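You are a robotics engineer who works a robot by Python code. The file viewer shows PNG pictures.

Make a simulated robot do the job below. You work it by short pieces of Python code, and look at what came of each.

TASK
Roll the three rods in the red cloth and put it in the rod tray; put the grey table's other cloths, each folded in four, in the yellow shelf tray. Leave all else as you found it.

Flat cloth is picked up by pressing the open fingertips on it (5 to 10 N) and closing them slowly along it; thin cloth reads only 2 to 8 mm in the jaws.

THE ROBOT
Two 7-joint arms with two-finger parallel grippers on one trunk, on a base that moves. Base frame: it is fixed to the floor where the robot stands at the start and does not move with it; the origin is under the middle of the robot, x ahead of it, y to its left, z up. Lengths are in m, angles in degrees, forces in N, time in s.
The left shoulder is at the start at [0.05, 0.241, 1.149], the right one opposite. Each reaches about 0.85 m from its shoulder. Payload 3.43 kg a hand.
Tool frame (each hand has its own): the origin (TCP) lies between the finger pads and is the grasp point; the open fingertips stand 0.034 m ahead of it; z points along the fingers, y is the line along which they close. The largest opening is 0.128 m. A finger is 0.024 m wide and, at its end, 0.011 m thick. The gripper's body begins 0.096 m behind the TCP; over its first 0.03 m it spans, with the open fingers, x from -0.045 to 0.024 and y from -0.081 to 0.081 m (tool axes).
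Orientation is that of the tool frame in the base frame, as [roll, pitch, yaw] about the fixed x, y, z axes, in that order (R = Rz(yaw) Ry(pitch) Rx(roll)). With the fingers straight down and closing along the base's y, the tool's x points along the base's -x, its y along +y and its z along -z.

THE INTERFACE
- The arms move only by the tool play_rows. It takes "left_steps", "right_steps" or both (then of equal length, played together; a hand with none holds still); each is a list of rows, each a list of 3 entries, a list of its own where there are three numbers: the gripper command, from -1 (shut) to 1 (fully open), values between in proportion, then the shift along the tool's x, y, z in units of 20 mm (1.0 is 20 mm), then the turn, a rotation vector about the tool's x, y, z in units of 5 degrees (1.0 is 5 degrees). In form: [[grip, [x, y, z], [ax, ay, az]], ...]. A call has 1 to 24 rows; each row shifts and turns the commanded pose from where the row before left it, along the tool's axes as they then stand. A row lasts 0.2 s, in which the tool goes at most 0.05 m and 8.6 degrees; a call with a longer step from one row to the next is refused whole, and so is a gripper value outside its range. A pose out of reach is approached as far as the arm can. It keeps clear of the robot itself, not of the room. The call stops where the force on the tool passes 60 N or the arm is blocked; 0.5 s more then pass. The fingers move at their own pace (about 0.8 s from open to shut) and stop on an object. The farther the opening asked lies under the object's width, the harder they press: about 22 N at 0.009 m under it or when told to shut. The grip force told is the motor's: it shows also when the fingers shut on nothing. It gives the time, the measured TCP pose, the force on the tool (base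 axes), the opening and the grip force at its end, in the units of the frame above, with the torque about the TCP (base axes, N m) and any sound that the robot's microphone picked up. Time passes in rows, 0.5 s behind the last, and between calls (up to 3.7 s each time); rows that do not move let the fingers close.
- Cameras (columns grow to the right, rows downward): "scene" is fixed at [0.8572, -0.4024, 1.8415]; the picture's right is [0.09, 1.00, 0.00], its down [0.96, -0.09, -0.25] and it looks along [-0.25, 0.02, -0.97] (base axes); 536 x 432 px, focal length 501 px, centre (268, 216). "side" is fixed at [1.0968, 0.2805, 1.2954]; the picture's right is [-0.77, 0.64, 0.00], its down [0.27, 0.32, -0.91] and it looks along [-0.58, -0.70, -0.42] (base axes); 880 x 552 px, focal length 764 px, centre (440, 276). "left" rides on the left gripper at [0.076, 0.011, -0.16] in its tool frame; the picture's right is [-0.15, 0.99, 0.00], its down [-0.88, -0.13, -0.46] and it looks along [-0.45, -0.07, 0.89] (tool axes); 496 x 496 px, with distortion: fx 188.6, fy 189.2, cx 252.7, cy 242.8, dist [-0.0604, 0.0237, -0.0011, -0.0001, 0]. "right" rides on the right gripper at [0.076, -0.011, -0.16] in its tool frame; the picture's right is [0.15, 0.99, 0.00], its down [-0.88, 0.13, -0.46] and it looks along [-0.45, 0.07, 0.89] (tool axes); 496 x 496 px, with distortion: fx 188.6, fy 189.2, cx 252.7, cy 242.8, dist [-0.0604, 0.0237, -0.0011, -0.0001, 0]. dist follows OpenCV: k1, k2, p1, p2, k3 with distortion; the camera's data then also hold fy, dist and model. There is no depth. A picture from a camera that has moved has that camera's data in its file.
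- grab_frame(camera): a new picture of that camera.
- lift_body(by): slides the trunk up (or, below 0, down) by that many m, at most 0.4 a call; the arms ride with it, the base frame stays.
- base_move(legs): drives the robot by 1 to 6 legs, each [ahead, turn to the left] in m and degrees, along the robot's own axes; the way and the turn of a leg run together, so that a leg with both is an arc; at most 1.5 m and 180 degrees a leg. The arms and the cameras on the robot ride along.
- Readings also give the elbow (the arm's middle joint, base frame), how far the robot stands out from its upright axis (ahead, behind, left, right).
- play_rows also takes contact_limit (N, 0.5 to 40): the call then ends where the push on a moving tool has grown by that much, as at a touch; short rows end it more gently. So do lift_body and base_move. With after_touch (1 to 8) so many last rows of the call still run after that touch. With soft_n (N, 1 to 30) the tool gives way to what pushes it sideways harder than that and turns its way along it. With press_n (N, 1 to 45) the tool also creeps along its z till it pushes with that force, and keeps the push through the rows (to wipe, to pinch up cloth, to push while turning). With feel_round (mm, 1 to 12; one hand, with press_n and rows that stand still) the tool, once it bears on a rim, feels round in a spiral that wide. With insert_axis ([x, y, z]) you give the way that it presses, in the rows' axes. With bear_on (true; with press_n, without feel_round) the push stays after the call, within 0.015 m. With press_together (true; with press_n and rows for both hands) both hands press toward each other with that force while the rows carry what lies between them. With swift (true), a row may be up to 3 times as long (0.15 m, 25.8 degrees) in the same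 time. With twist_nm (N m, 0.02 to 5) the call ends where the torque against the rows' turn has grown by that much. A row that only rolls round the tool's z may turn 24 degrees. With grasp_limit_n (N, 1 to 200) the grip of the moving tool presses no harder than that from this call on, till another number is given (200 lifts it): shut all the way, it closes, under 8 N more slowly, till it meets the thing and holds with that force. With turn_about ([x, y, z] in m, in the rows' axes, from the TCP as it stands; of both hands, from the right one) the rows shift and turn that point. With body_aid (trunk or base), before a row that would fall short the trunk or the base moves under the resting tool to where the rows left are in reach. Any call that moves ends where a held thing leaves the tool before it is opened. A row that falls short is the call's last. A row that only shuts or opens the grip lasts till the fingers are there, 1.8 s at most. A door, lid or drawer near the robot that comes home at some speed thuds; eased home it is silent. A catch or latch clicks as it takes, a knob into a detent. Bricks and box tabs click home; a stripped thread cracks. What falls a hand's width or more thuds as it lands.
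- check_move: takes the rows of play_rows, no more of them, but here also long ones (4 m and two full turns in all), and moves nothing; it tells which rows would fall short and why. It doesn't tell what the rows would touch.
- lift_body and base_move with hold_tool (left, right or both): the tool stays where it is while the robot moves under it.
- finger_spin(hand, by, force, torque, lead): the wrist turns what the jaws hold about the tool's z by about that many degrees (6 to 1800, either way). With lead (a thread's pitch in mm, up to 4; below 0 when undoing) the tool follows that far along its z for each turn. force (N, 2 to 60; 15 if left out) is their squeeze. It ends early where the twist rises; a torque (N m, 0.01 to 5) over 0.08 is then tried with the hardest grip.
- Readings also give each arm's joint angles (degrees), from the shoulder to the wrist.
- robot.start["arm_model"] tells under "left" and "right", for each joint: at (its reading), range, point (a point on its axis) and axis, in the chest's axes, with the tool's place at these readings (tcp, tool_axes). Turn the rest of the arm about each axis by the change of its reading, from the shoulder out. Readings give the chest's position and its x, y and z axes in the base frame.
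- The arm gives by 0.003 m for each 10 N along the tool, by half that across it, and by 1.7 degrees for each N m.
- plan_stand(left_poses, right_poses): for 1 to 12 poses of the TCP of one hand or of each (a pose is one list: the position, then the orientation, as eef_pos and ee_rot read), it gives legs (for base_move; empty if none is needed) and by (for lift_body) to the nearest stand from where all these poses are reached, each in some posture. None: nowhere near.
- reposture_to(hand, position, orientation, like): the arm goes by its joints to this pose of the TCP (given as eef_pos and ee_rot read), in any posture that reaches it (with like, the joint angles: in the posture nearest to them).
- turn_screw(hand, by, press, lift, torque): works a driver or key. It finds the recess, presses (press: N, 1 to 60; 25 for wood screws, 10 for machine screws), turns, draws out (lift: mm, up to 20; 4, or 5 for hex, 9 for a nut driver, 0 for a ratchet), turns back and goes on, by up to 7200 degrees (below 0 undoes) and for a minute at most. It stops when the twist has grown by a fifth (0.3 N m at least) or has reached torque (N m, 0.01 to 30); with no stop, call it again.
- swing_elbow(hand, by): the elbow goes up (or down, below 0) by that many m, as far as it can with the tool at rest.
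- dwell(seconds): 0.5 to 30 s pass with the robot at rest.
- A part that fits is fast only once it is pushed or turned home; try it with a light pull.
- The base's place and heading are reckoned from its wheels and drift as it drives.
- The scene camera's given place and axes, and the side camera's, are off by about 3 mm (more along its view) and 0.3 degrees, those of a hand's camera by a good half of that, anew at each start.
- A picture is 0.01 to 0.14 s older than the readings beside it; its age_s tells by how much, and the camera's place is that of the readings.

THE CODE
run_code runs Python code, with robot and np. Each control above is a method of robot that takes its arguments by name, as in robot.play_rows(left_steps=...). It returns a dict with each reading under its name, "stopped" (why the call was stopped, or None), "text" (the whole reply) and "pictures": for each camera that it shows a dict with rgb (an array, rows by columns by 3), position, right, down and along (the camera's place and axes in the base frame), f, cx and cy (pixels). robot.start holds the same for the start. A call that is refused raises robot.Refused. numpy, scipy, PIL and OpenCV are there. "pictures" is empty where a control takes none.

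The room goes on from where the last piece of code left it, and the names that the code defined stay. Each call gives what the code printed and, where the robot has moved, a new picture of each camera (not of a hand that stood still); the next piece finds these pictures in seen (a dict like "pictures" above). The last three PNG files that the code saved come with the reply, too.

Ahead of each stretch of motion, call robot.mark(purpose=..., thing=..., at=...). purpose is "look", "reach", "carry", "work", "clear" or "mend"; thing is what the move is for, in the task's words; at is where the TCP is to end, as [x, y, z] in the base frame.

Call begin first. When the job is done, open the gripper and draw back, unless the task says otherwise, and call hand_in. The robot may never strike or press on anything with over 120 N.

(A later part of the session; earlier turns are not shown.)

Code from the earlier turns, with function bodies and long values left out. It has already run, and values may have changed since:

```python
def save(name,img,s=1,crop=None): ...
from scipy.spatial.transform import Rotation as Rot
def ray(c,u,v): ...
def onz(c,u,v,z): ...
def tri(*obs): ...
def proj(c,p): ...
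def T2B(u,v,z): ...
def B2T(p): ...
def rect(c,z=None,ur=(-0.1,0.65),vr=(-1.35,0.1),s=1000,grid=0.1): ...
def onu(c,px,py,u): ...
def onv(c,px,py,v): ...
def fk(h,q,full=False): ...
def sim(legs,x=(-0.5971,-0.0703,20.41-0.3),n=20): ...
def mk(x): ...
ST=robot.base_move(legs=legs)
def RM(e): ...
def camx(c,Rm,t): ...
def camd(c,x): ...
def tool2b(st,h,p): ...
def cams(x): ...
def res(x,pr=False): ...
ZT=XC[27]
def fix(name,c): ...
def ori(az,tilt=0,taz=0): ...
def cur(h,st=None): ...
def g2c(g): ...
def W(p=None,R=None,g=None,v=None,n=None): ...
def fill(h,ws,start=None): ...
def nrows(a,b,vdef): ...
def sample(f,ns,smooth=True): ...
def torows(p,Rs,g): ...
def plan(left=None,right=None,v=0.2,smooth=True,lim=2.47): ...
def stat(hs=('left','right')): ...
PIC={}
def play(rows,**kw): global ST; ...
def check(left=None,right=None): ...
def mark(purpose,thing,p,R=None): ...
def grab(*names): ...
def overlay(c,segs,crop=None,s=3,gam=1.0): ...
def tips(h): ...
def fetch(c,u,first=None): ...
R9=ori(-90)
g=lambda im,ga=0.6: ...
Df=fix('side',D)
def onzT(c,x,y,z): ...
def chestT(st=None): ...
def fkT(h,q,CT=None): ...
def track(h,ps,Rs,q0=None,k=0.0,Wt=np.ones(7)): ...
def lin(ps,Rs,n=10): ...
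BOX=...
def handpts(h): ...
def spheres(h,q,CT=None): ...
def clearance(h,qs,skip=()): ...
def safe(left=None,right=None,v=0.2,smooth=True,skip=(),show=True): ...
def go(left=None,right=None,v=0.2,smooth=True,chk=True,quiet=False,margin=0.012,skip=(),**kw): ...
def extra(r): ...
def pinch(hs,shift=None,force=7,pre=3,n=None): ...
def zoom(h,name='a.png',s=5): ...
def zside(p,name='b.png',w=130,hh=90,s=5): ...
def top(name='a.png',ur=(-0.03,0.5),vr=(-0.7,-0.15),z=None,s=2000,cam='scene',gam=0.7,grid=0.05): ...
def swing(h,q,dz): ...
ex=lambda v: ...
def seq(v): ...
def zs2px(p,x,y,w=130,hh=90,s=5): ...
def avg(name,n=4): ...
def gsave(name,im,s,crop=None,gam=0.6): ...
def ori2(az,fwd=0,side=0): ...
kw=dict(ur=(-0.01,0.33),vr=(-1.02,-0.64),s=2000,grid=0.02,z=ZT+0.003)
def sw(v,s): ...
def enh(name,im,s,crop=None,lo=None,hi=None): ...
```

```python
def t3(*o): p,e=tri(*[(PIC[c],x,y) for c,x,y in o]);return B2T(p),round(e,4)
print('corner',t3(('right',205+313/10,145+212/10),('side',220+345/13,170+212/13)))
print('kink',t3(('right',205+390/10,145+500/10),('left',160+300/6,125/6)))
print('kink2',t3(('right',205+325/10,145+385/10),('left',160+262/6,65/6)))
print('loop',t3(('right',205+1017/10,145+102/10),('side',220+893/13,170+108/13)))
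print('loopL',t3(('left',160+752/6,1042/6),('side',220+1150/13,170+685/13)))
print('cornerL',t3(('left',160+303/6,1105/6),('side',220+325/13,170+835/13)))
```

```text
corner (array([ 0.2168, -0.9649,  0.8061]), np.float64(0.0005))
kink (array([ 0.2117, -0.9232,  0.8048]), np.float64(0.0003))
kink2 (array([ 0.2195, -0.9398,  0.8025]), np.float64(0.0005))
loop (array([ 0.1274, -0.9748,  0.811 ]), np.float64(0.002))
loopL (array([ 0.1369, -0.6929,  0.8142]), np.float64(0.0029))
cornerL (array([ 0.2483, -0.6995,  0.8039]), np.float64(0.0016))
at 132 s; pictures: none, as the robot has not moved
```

```python
mark('mend','white cloth',(0.21,-0.945,0.803))
go(right=[W((0.203,-0.943,0.84),ori2(-90,5,0),g=0.04),W((0.21,-0.945,0.815),R9,v=0.08),W((0.21,-0.945,0.8028),v=0.04)],margin=0.008)
go(right=[W((0.214,-0.945,0.8028),g=0.012,n=3),W(g=0.0,n=2)],margin=0.008)
grab('right','side');zoom('right');zside((0.15,-0.8,0.83))
```

```text
right tip [ 0.2098 -0.9429  0.8027] z [-0.01  0.01 -1.  ] x [ 0.01 -1.   -0.01] gap 0.0398 gf 0.1 F [-1.9 -0.9  3.1] q [95.0, 73.3, -110.1, 93.4, 91.2, -74.8, -69.9] elb [-0.07 -1.03  1.15]
right tip [ 0.2139 -0.9451  0.803 ] z [-0.01  0.01 -1.  ] x [ 0.01 -1.   -0.01] gap 0.0022 gf 10.7 F [-0.   1.4  1.9] q [94.8, 72.7, -109.8, 92.1, 91.5, -74.9, -70.6] elb [-0.06 -1.03  1.15]
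at 140 s; pictures: scene, right, side, a.png, b.png
```

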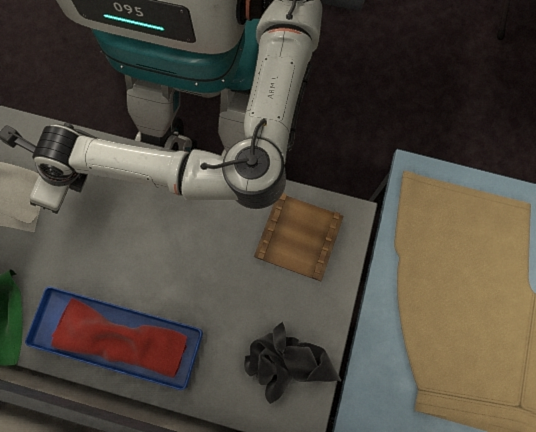

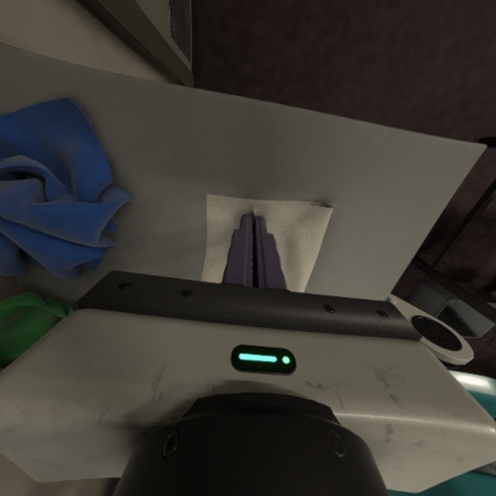

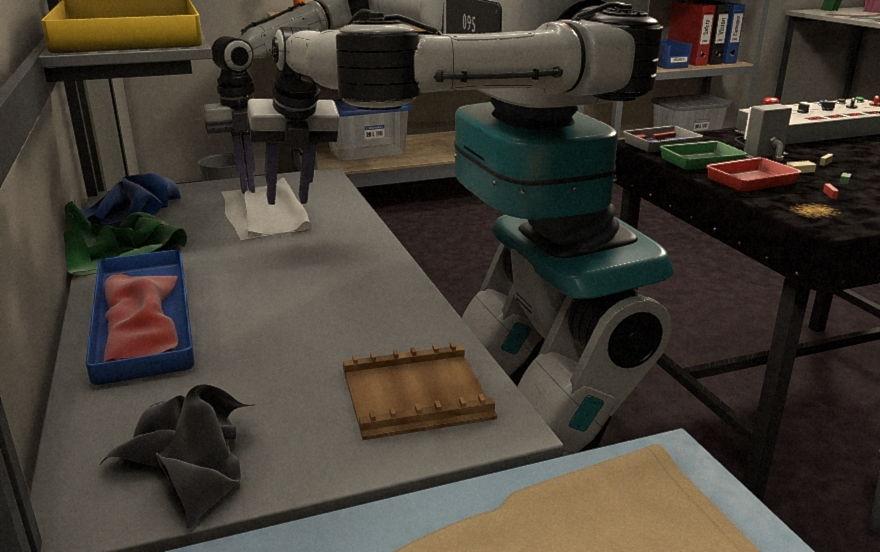

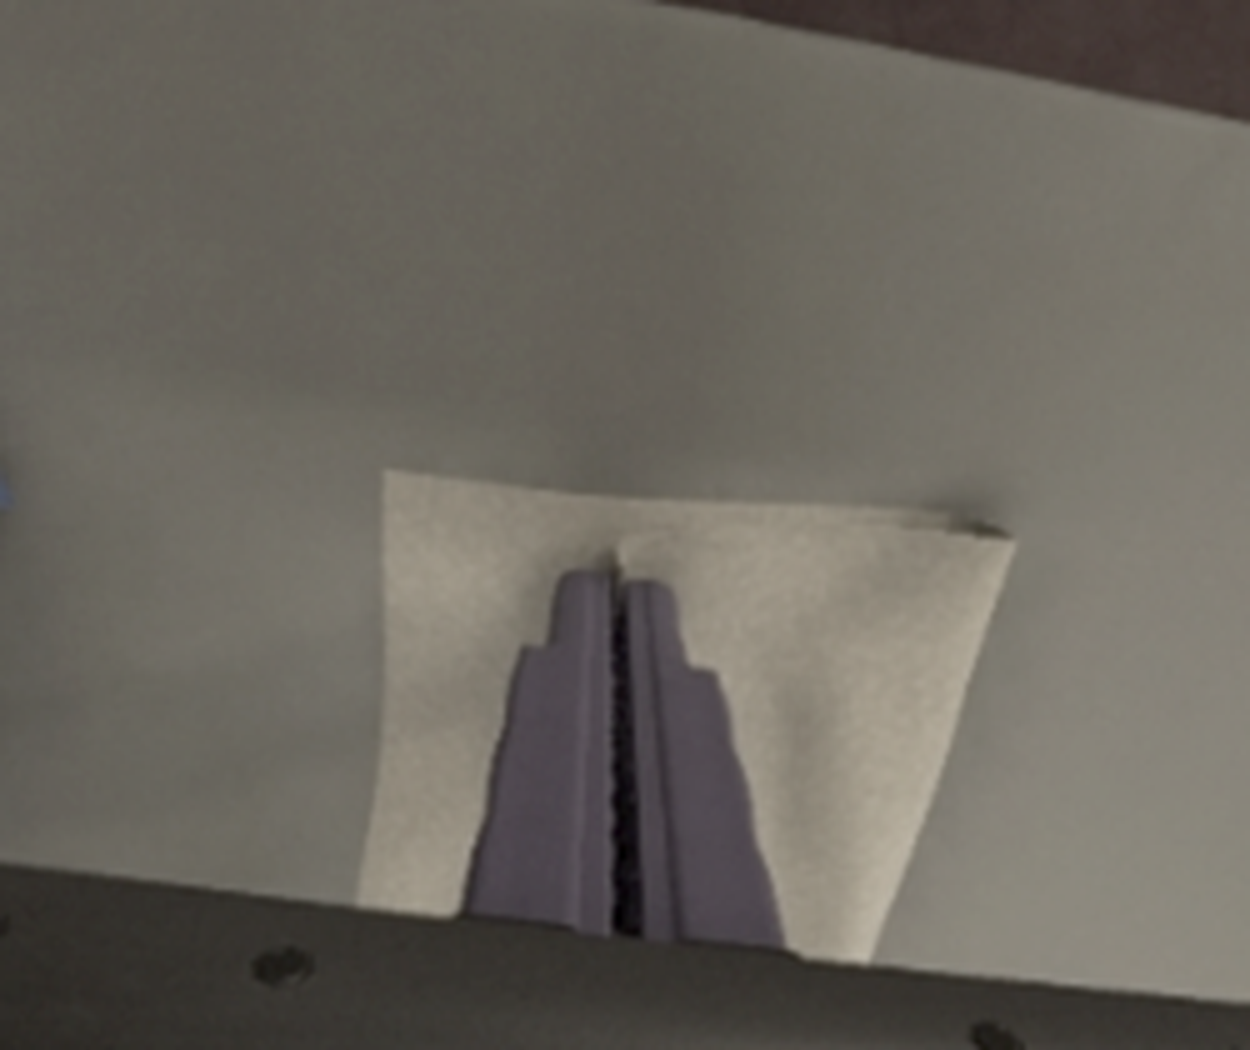

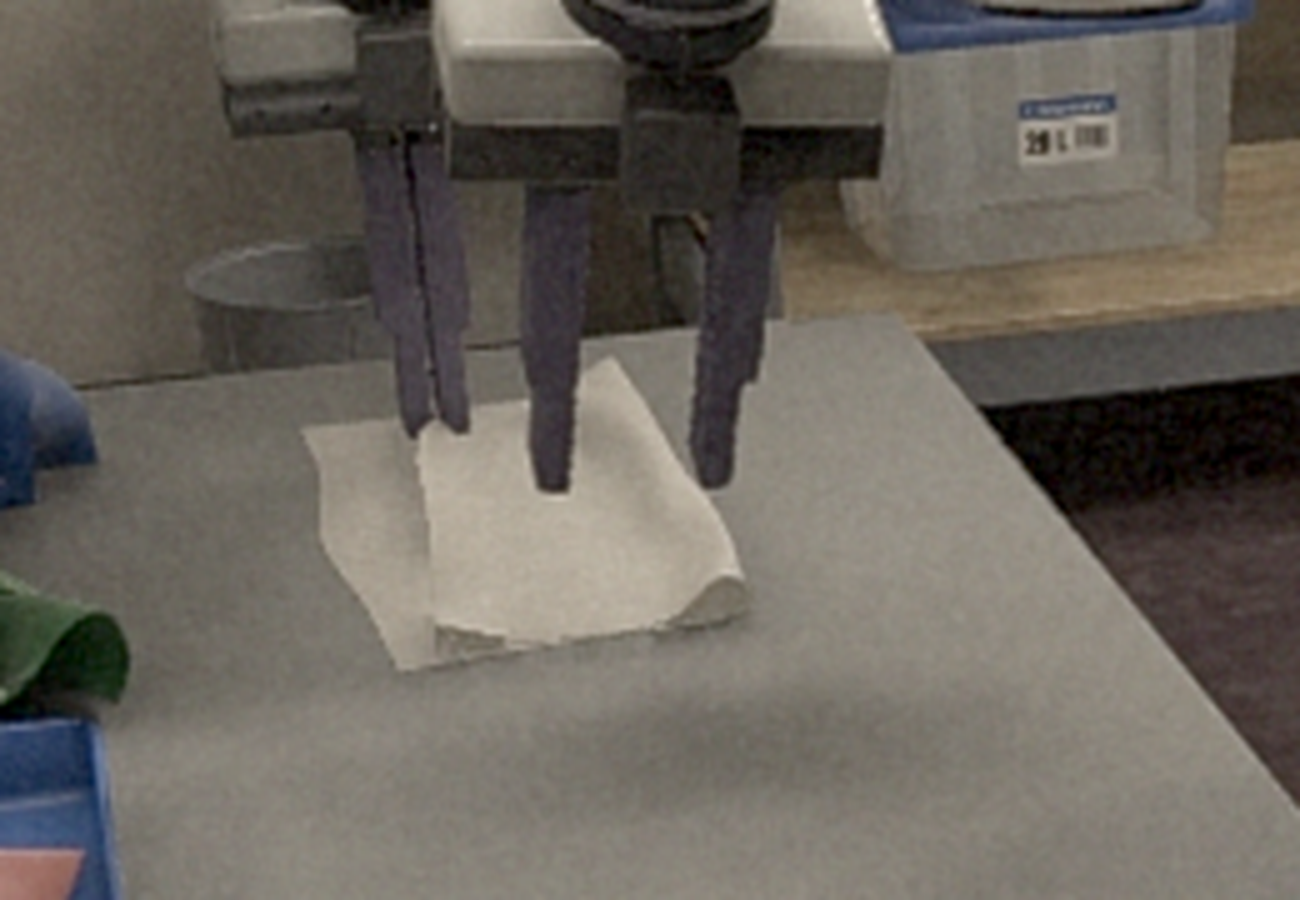

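```python
mark('mend','white cloth',(0.255,-0.947,0.815),ori2(-90,12,0))
go(right=[W((0.216,-0.946,0.825),ori2(-90,4,0),v=0.06),W((0.235,-0.947,0.838),ori2(-90,9,0),v=0.06),W((0.256,-0.948,0.816),ori2(-90,12,0),v=0.06)],margin=0.008)
avg('left',2);avg('right',2);avg('side',2)
gsave('a.png',np.hstack([rect(PIC['left'],**kw),rect(PIC['right'],**kw)]),1);zside((0.15,-0.8,0.83));zoom('right','c.png')
```

```text
right tip [ 0.2556 -0.9485  0.8156] z [ 0.21  0.   -0.98] x [-0. -1. -0.] gap 0.0022 gf 11.0 F [-1.1  0.2 -0.1] q [93.9, 76.0, -107.2, 96.0, 85.0, -65.5, -67.7] elb [-0.08 -1.03  1.15]
at 142 s; pictures: scene, right, side, a.png, b.png, c.png
```

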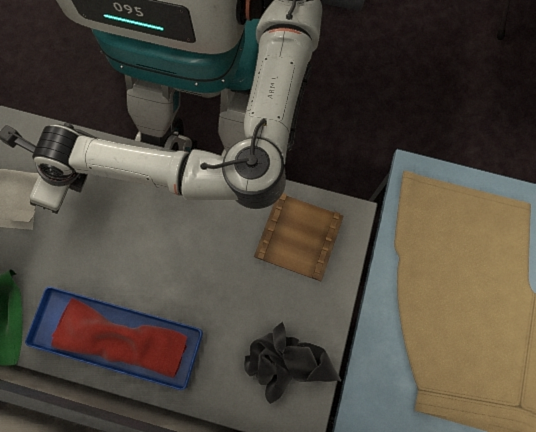

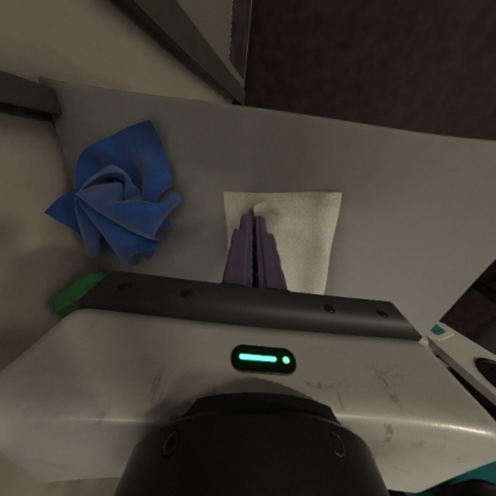

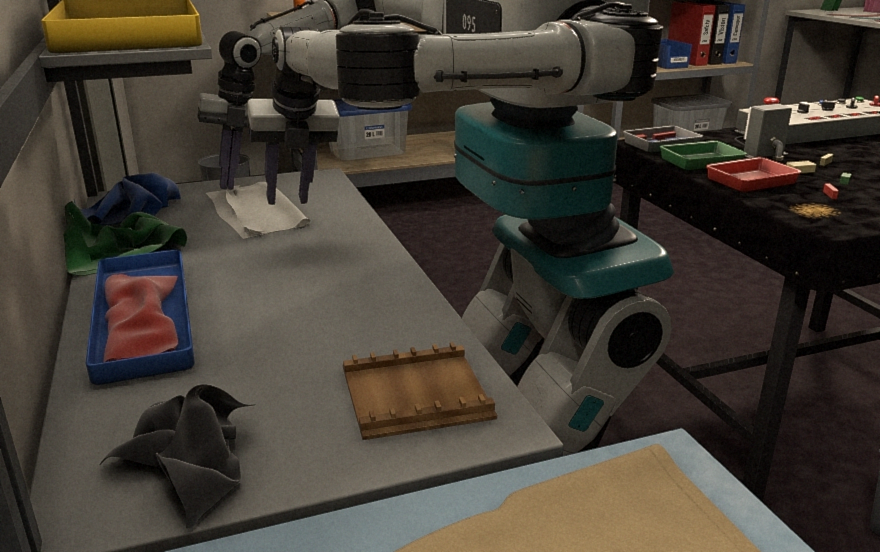

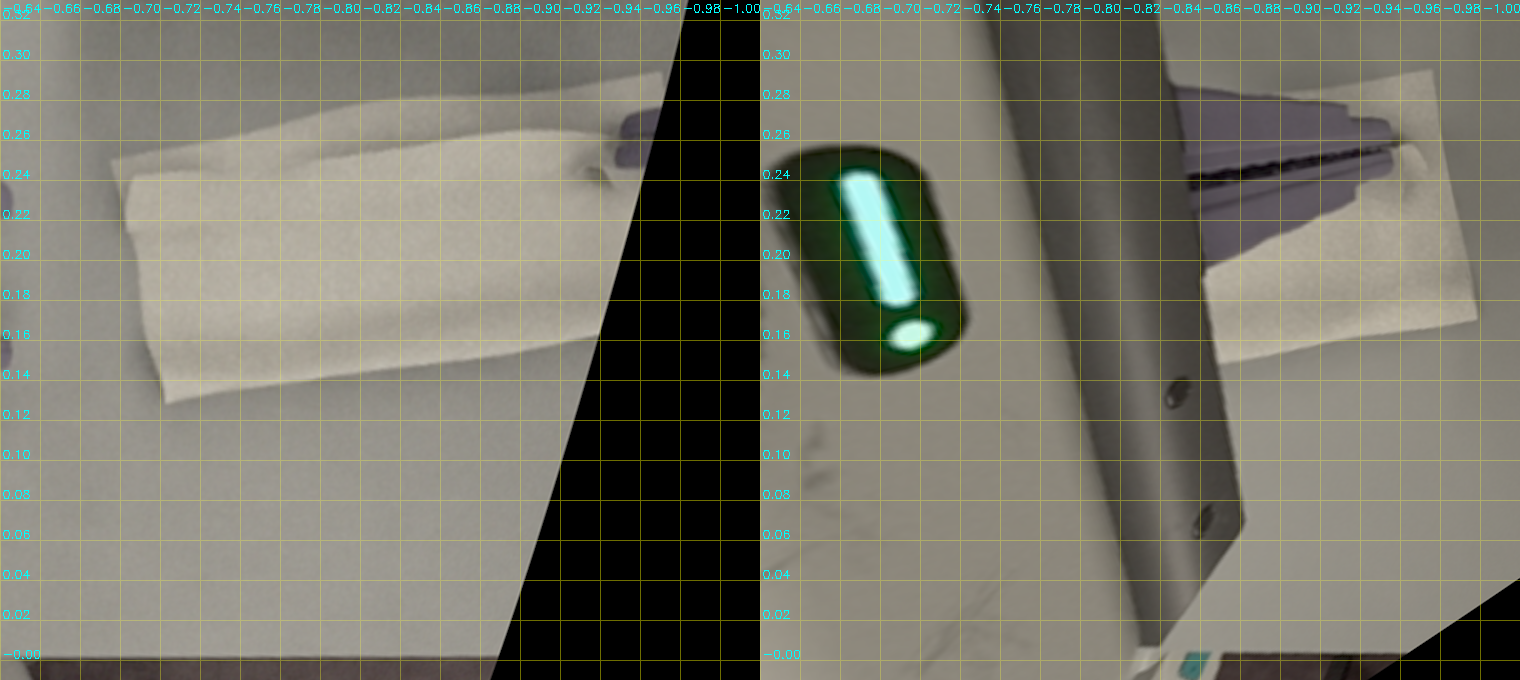

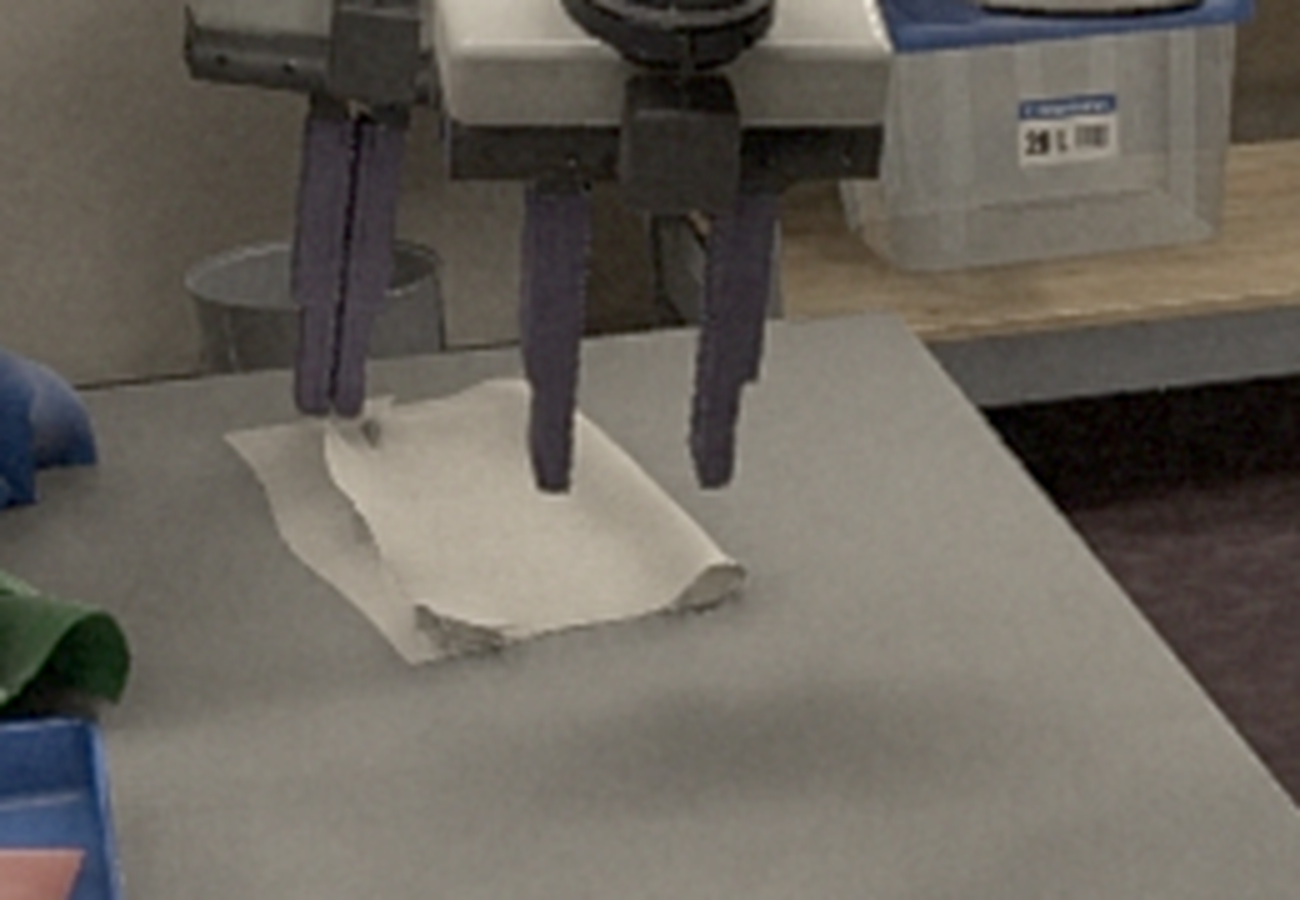

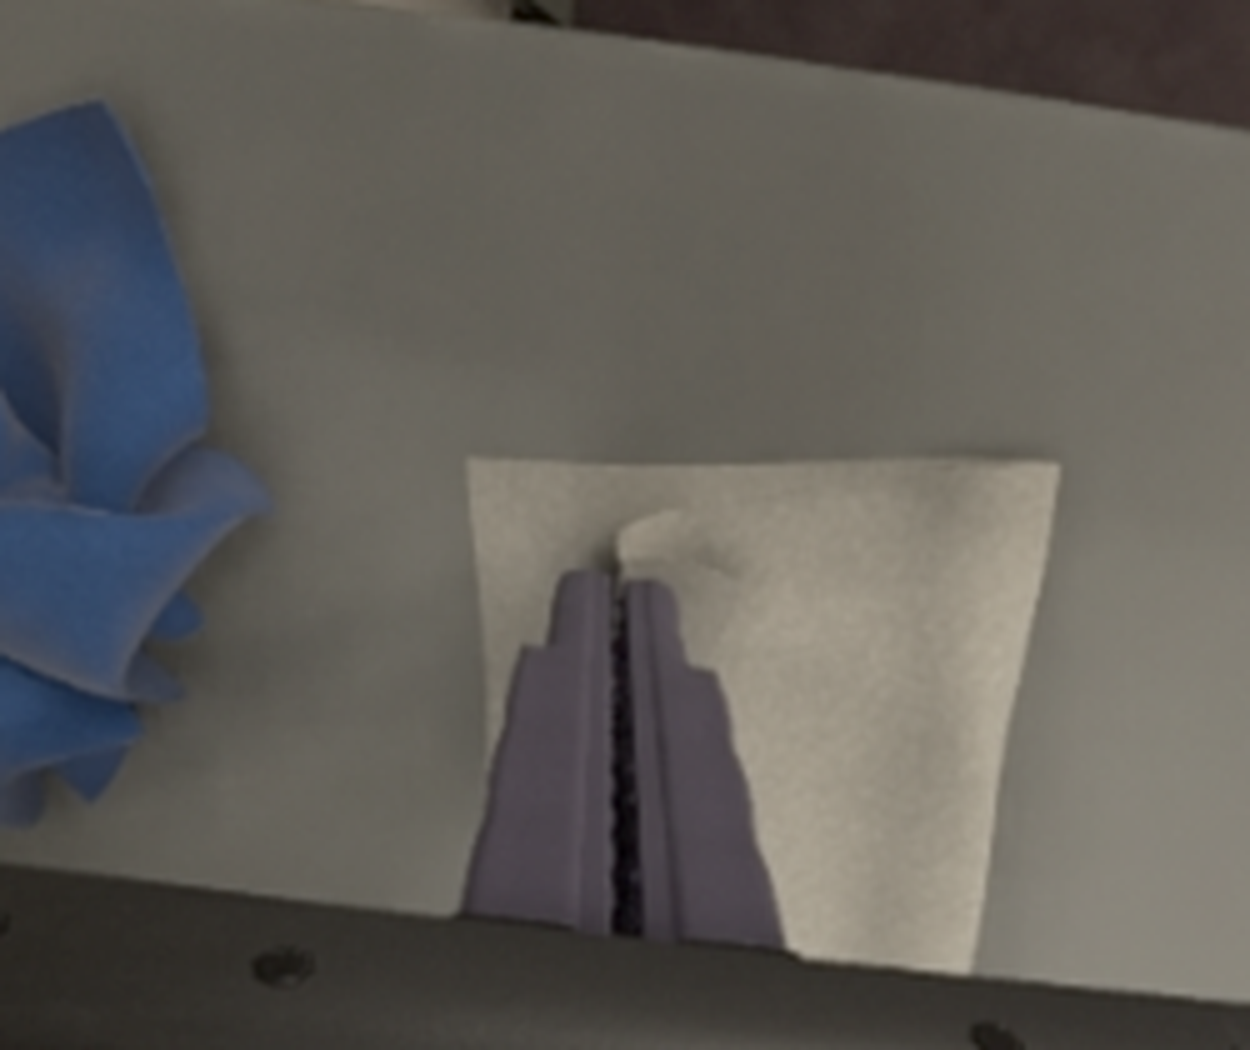

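```python
BOX.pop('ytray',None)
BOX.update({'yfront':((0.281,-0.99,1.125),(0.287,-0.645,1.178)),'yback':((0.491,-0.99,1.125),(0.497,-0.645,1.178)),'yleft':((0.281,-0.651,1.125),(0.497,-0.645,1.178)),'yright':((0.281,-0.99,1.125),(0.497,-0.97,1.178))})
def Rz(a): return Rot.from_euler('z',a,degrees=True).as_matrix()
PC=np.array([0.215,-0.847]);RPn=Rz(8.8)@ori2(180,22,0)
pre=[W((0.262,-0.948,0.816),g=0.02,n=2),W((0.275,-0.948,0.814),ori2(-90,16,0),n=2),W((0.26,-0.94,0.85),ori2(-100,20,0)),W((0.205,-0.86,0.85),RPn,g=0.05),W((*PC,0.82),v=0.08)]
def totray(vend,zend=1.147):
    return [W((0.385,-0.57,1.255),ori2(180,24,15)),W((0.385,-0.68,1.235),ori2(180,24,25),v=0.12),W((0.385,-0.76,1.19),v=0.1),W((0.385,vend,zend),ori2(180,24,28),v=0.1)]
up=[W((0.19,-0.84,0.93)),W((0.185,-0.68,1.08),ori2(180,22,0)),W((0.23,-0.57,1.22))]
wl=[W((0.19,-0.5,0.9),ori2(-90,0,-10)),W((0.2,-0.3,0.92),R9)]
check(left=wl)
safe(right=pre+up+totray(-0.93))
rows,SM=plan(right=pre+up+totray(-0.93));qs=track('right',SM['right'][0],SM['right'][1],k=0.006);print(qs[::4].round(0));print(max(np.linalg.norm(fkT('right',q)[0]-p) for q,p in zip(qs,SM['right'][0])))
# length of the yellow tray from the side picture
for x,y in ((228,20),(228,95),(838,20),(838,70)): print([onu(Df,20+x/5,y/5,u) for u in ((0.490,) if x<500 else (0.288,))])
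```

```text
every row is in reach
right 56 rows; end q [ 107.   43.  -58.   25.   90. -105.  -15.] elbow [ 0.05 -0.94  1.23] {'shelf': (0.019, 1, 'hand'), 'bracket2': (0.042, 1, 'hand'), 'yfront': (0.035, 1, 'hand'), 'yright': (0.038, 1, 'hand')}
[[  93.   76. -107.   96.   85.  -66.  -68.]
 [  91.   76. -105.   96.   82.  -61.  -67.]
 [  92.   84. -101.  109.   79.  -64.  -37.]
 [  90.   87.  -99.  118.   76.  -64.   -2.]
 [  88.   87.  -98.  125.   72.  -63.   34.]
 [  91.   87.  -93.  129.   76.  -70.   36.]
 [ 103.   73.  -79.  131.   90.  -92.   55.]
 [ 114.   43.  -74.  118.  100. -105.   78.]
 [ 124.   20.  -73.   86.  100. -112.   70.]
 [ 121.   12.  -72.   48.   91. -102.   39.]
 [ 115.   23.  -66.   52.   94.  -99.   33.]
 [ 109.   35.  -62.   57.   96. -100.   25.]
 [ 104.   43.  -60.   58.   96. -100.   17.]
 [ 103.   47.  -58.   50.   95. -102.    5.]
 [ 107.   43.  -58.   25.   90. -105.  -15.]]
1.2092151189458698e-06
[array([ 0.49  , -0.9888,  1.1651])]
[array([ 0.49  , -0.9413,  1.1447])]
[array([ 0.288 , -0.8803,  1.168 ])]
[array([ 0.288 , -0.9469,  1.1452])]
at 142 s; pictures: scene, side
```

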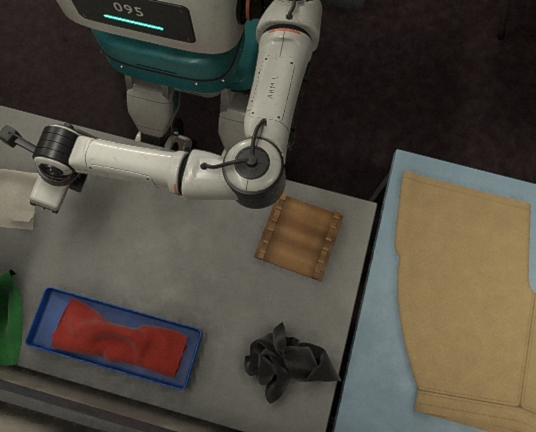

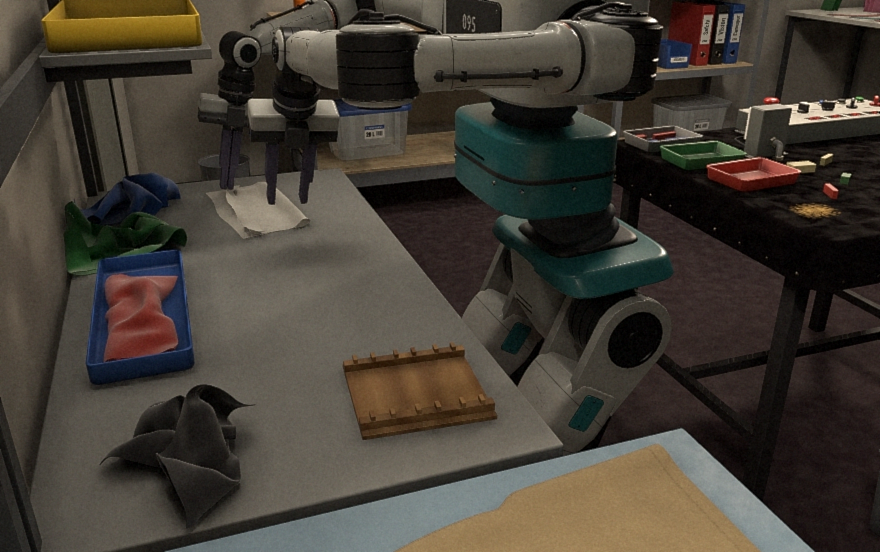

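```python
mark('reach','white cloth',(*PC,0.805),RPn)
go(right=pre,left=[W(n=2),W(n=2),W((0.185,-0.58,0.895),ori2(-90,2,-18)),W((0.2,-0.42,0.91),ori2(-90,0,-8)),W((0.21,-0.38,0.915),ori2(-90,0,-5))],margin=0.008)
avg('right',3);avg('side',2)
kw=dict(ur=(0.08,0.33),vr=(-1.04,-0.66),s=3000,grid=0.02,z=ZT+0.004)
gsave('a.png',rect(PIC['right'],**kw),1,gam=1);zside((0.15,-0.8,0.83))
```

```text
left tip [ 0.2093 -0.3802  0.915 ] z [-0.   -0.09 -1.  ] x [-0.   -1.    0.09] gap 0.0403 gf 0.0 F [-1.   1.2 -0.9] q [100.5, 35.5, -97.0, 103.5, -79.7, 82.6, -23.8] elb [ 0.07 -0.09  1.2 ]
right tip [ 0.2152 -0.8465  0.8196] z [ 0.37  0.05 -0.93] x [-0.92 -0.14 -0.38] gap 0.0498 gf 0.1 F [-0.5 -0.5  0.2] q [93.1, 82.1, -109.9, 122.8, 66.5, -58.0, 40.0] elb [-0.11 -1.04  1.15]
at 146 s; pictures: scene, right, left, side, a.png, b.png
```

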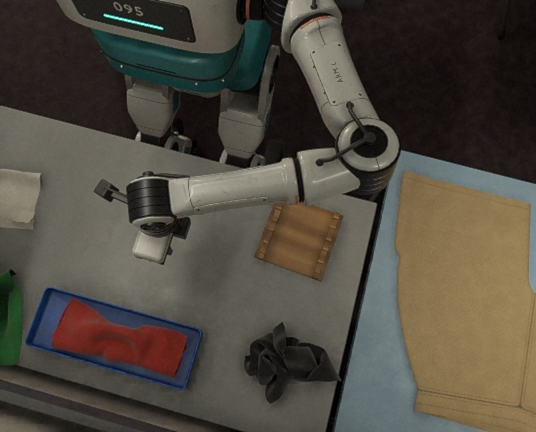

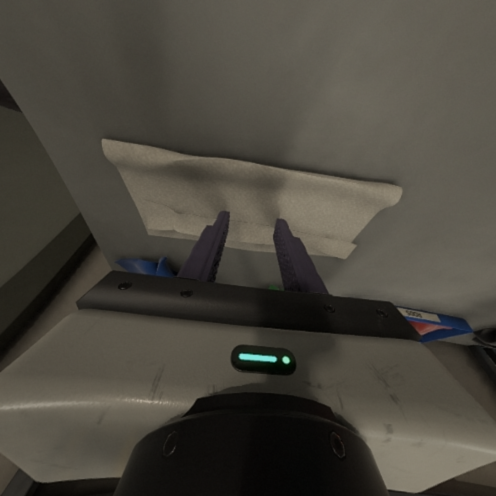

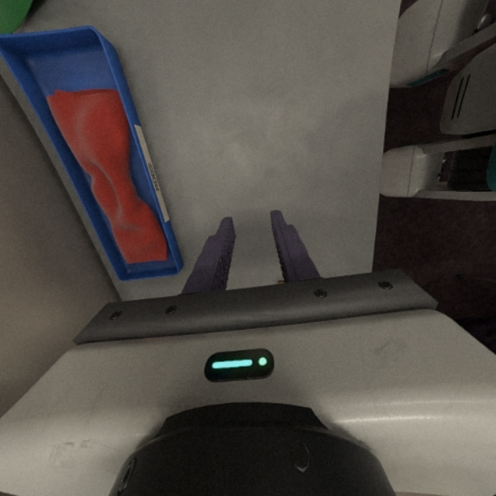

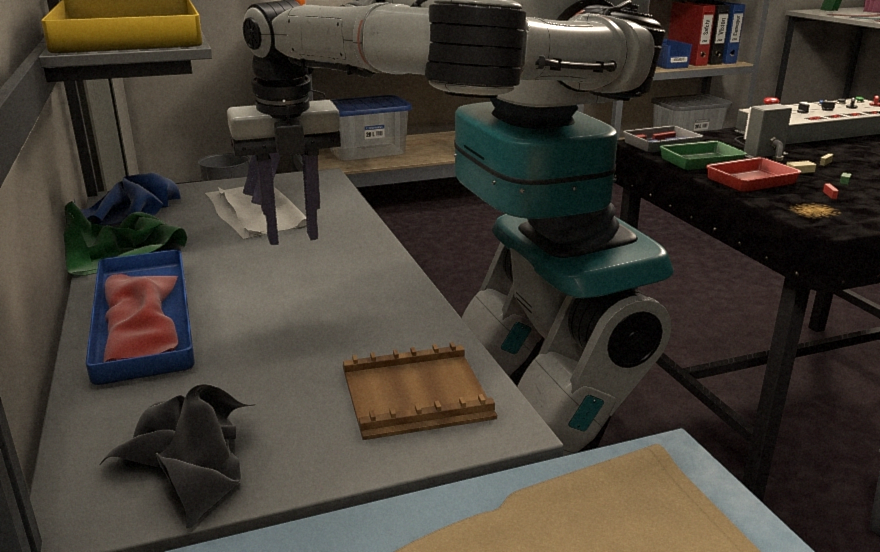

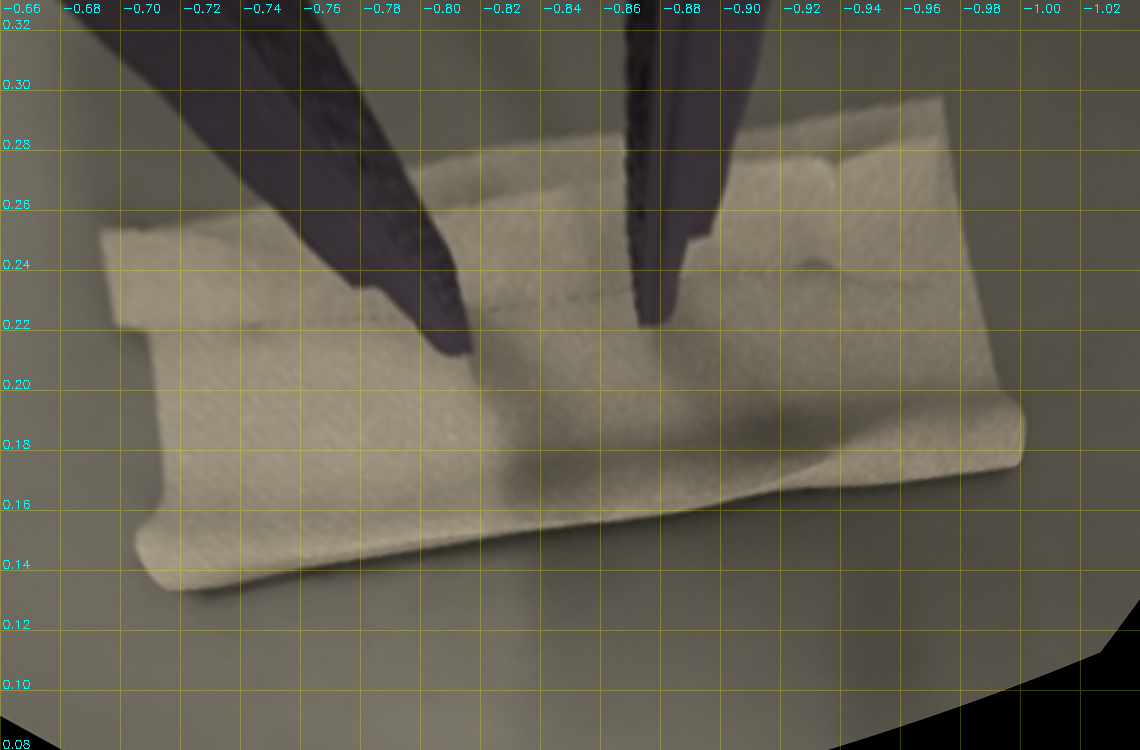

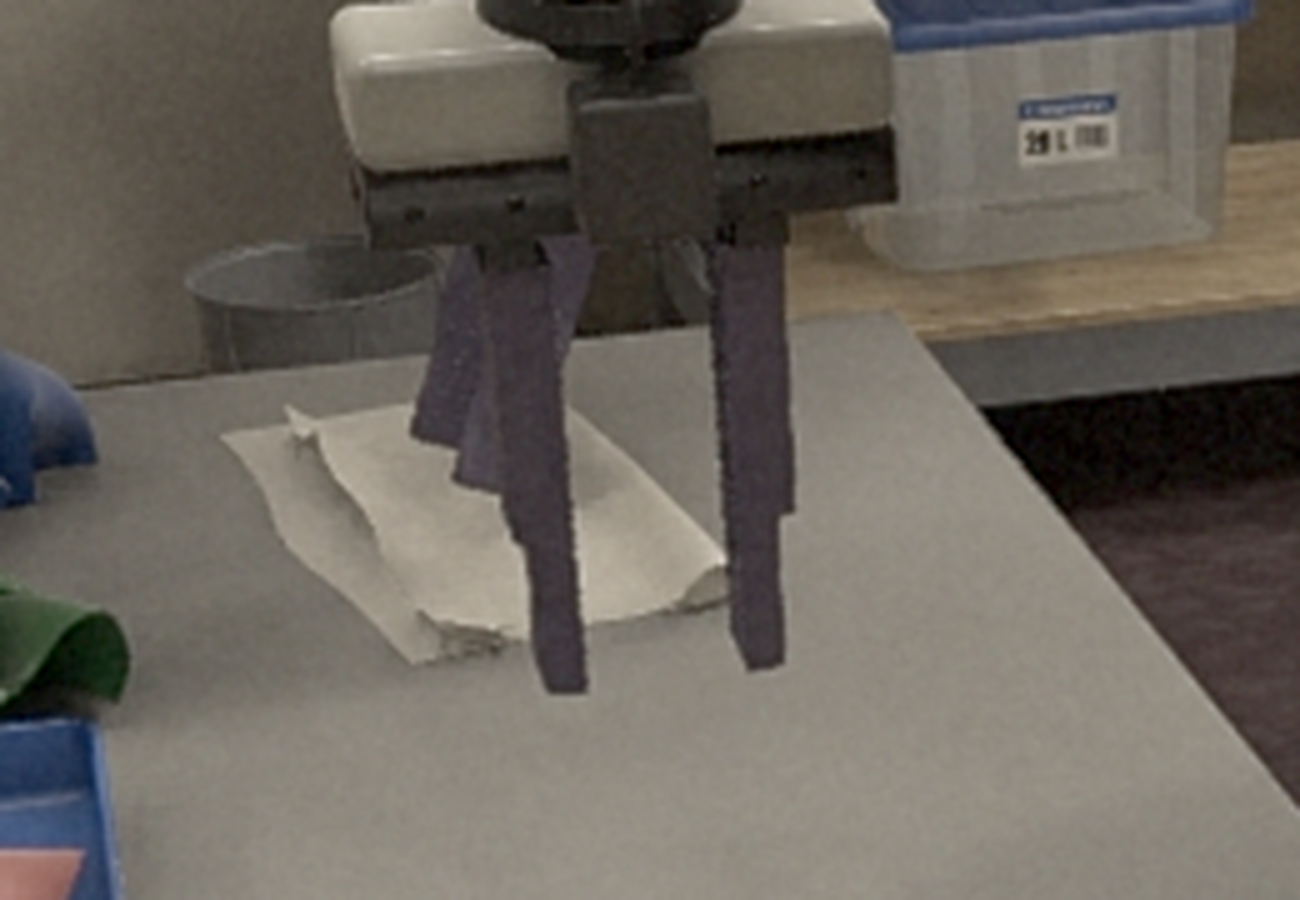

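```python
go(right=[W((0.219,-0.8465,0.809),RPn,g=0.056,n=2)],quiet=True)
t0=ST['t'];pinch(['right'],{'right':(0.012,0.002,0)},n=6,pre=3);print(ST['t']-t0)
grab('right','side');zoom('right');zside((0.15,-0.8,0.83))
```

```text
right tip [ 0.2342 -0.8439  0.8062] z [ 0.37  0.06 -0.93] x [-0.91 -0.15 -0.38] gap 0.0095 gf 21.2 F [-1.5 -0.6  6.3] q [91.0, 78.3, -109.8, 118.3, 66.4, -55.4, 39.2] elb [-0.09 -1.04  1.14]
3.299999999999983
at 150 s; pictures: scene, right, side, a.png, b.png
```

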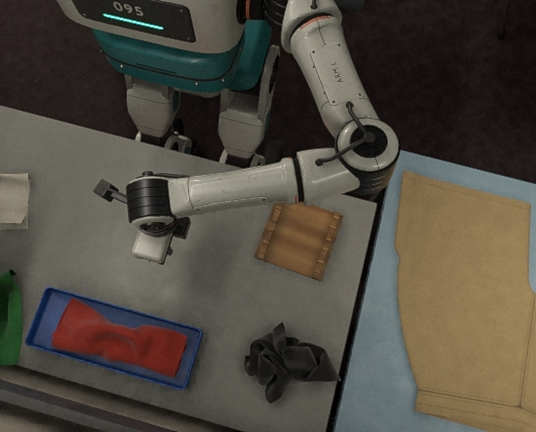

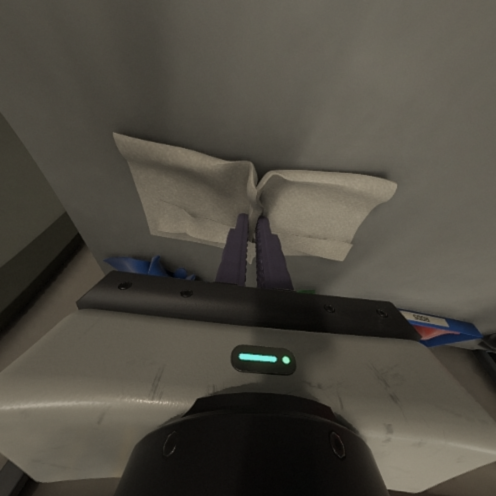

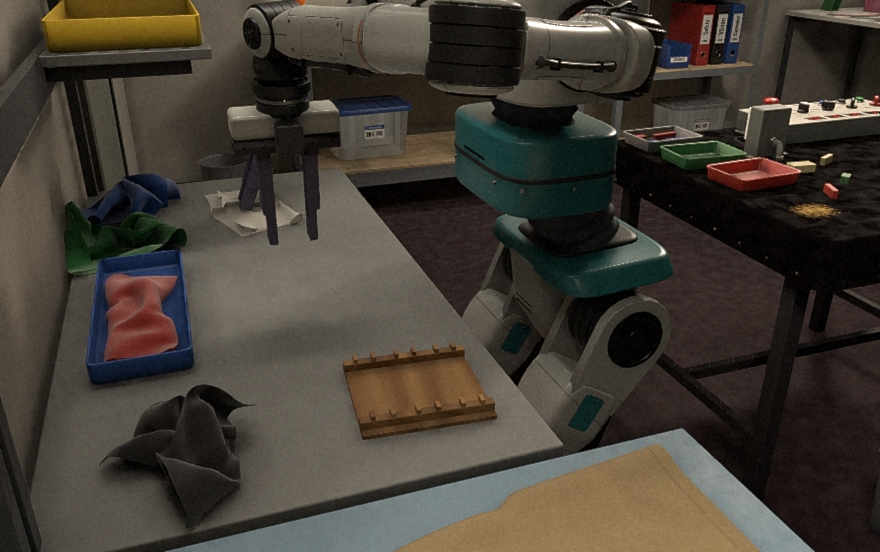

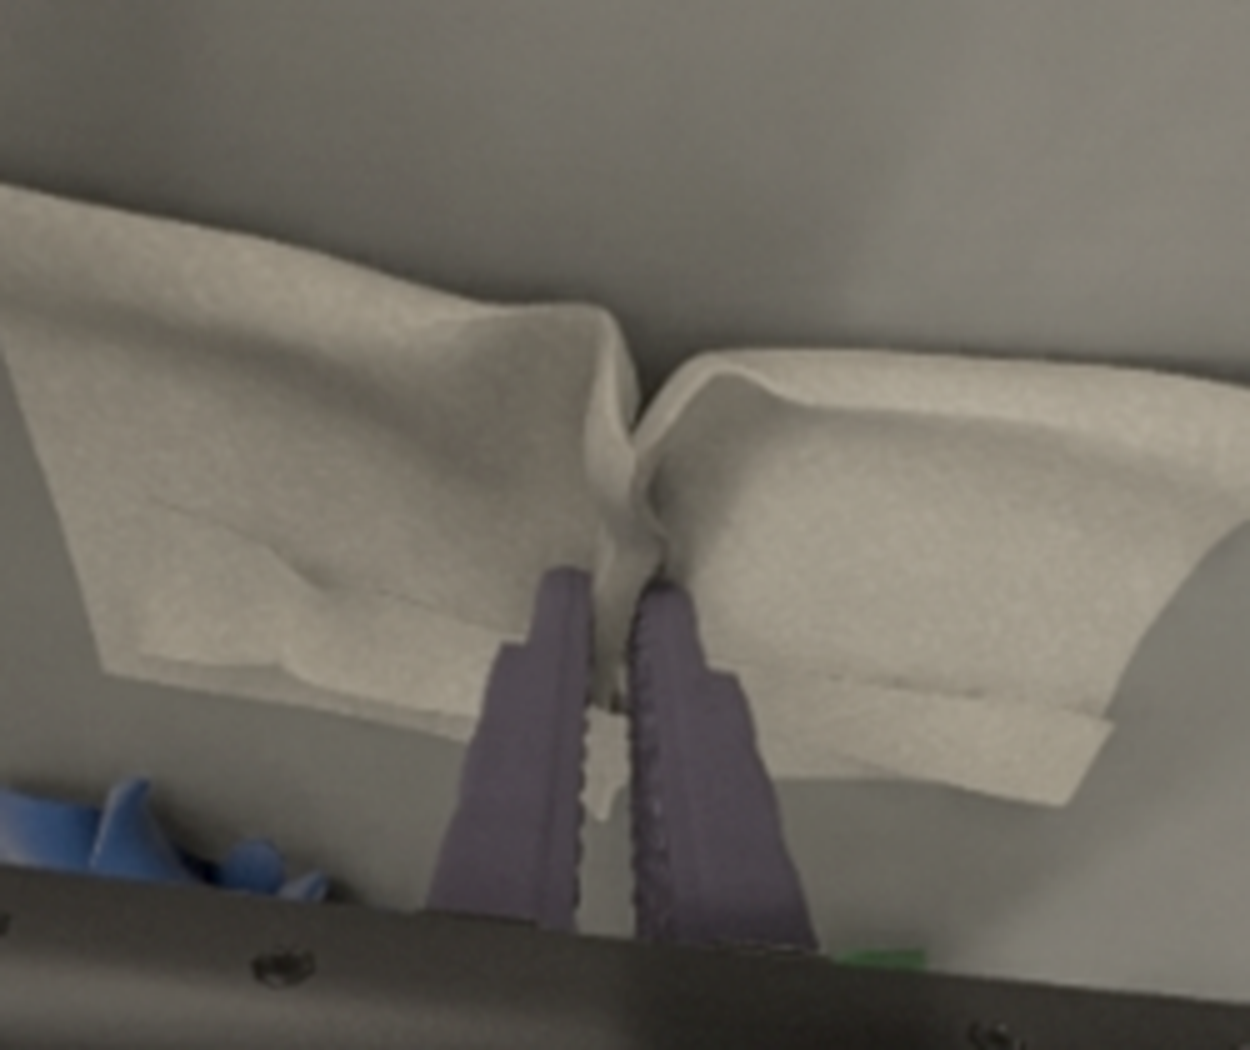

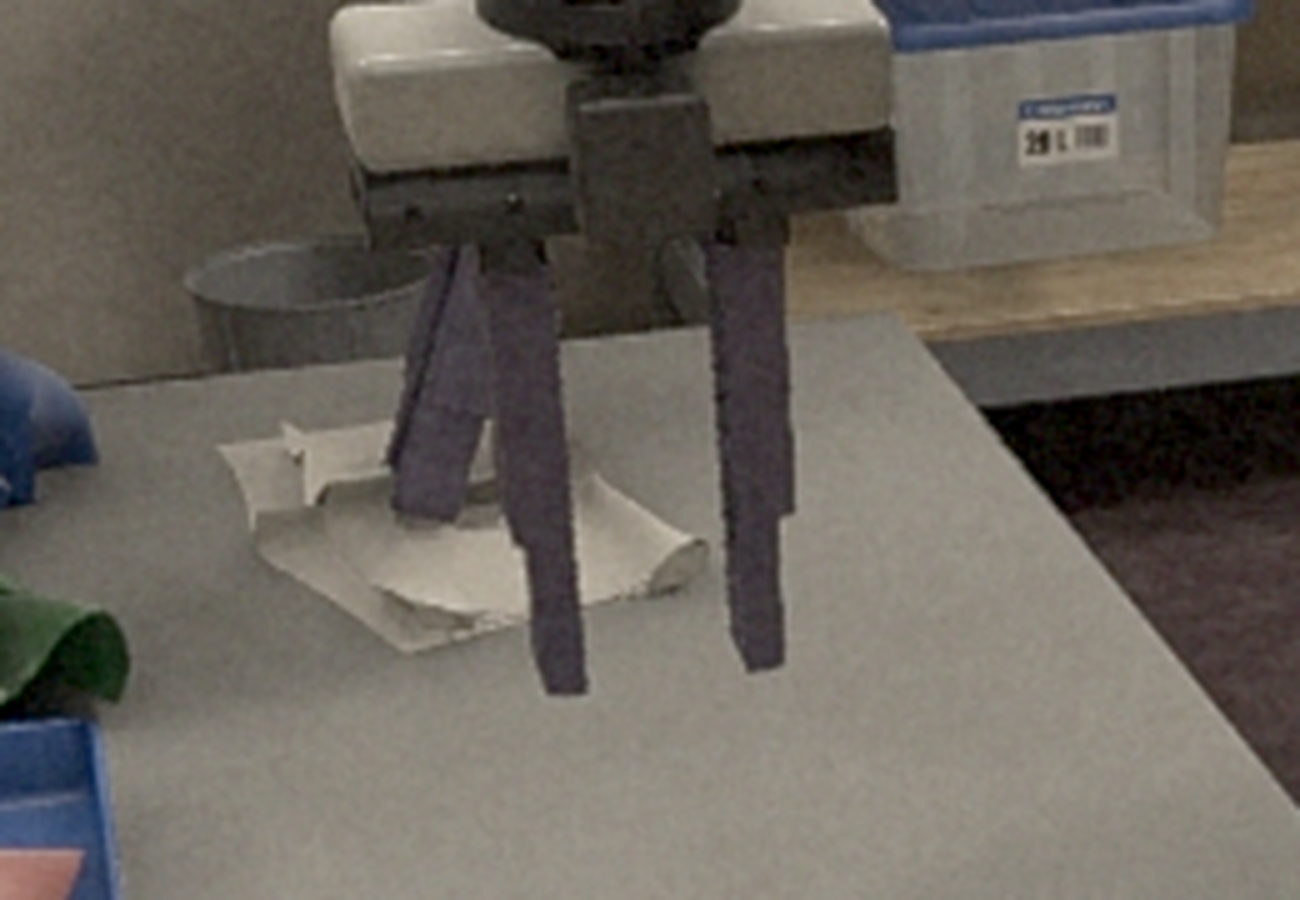

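```python
mark('carry','white cloth',(0.385,-0.91,1.147),ori2(180,24,28))
go(right=[W((0.225,-0.843,0.86),v=0.1),W((0.195,-0.82,0.94),v=0.12),W((0.18,-0.72,1.0),ori2(180,22,0),v=0.15)])
grab('right','side','left','scene');zoom('right');zside((0.18,-0.72,0.95));gsave('c.png',PIC['left']['rgb'],2.5)
```

```text
right tip [ 0.1805 -0.7207  0.9974] z [ 0.37 -0.   -0.93] x [-0.93  0.01 -0.37] gap 0.0095 gf 20.9 F [ 0.1 -0.9 -0.7] q [112.0, 61.7, -91.4, 133.7, 89.1, -89.5, 73.1] elb [-0.02 -1.    1.21]
at 153 s; pictures: scene, right, side, a.png, b.png, c.png
```

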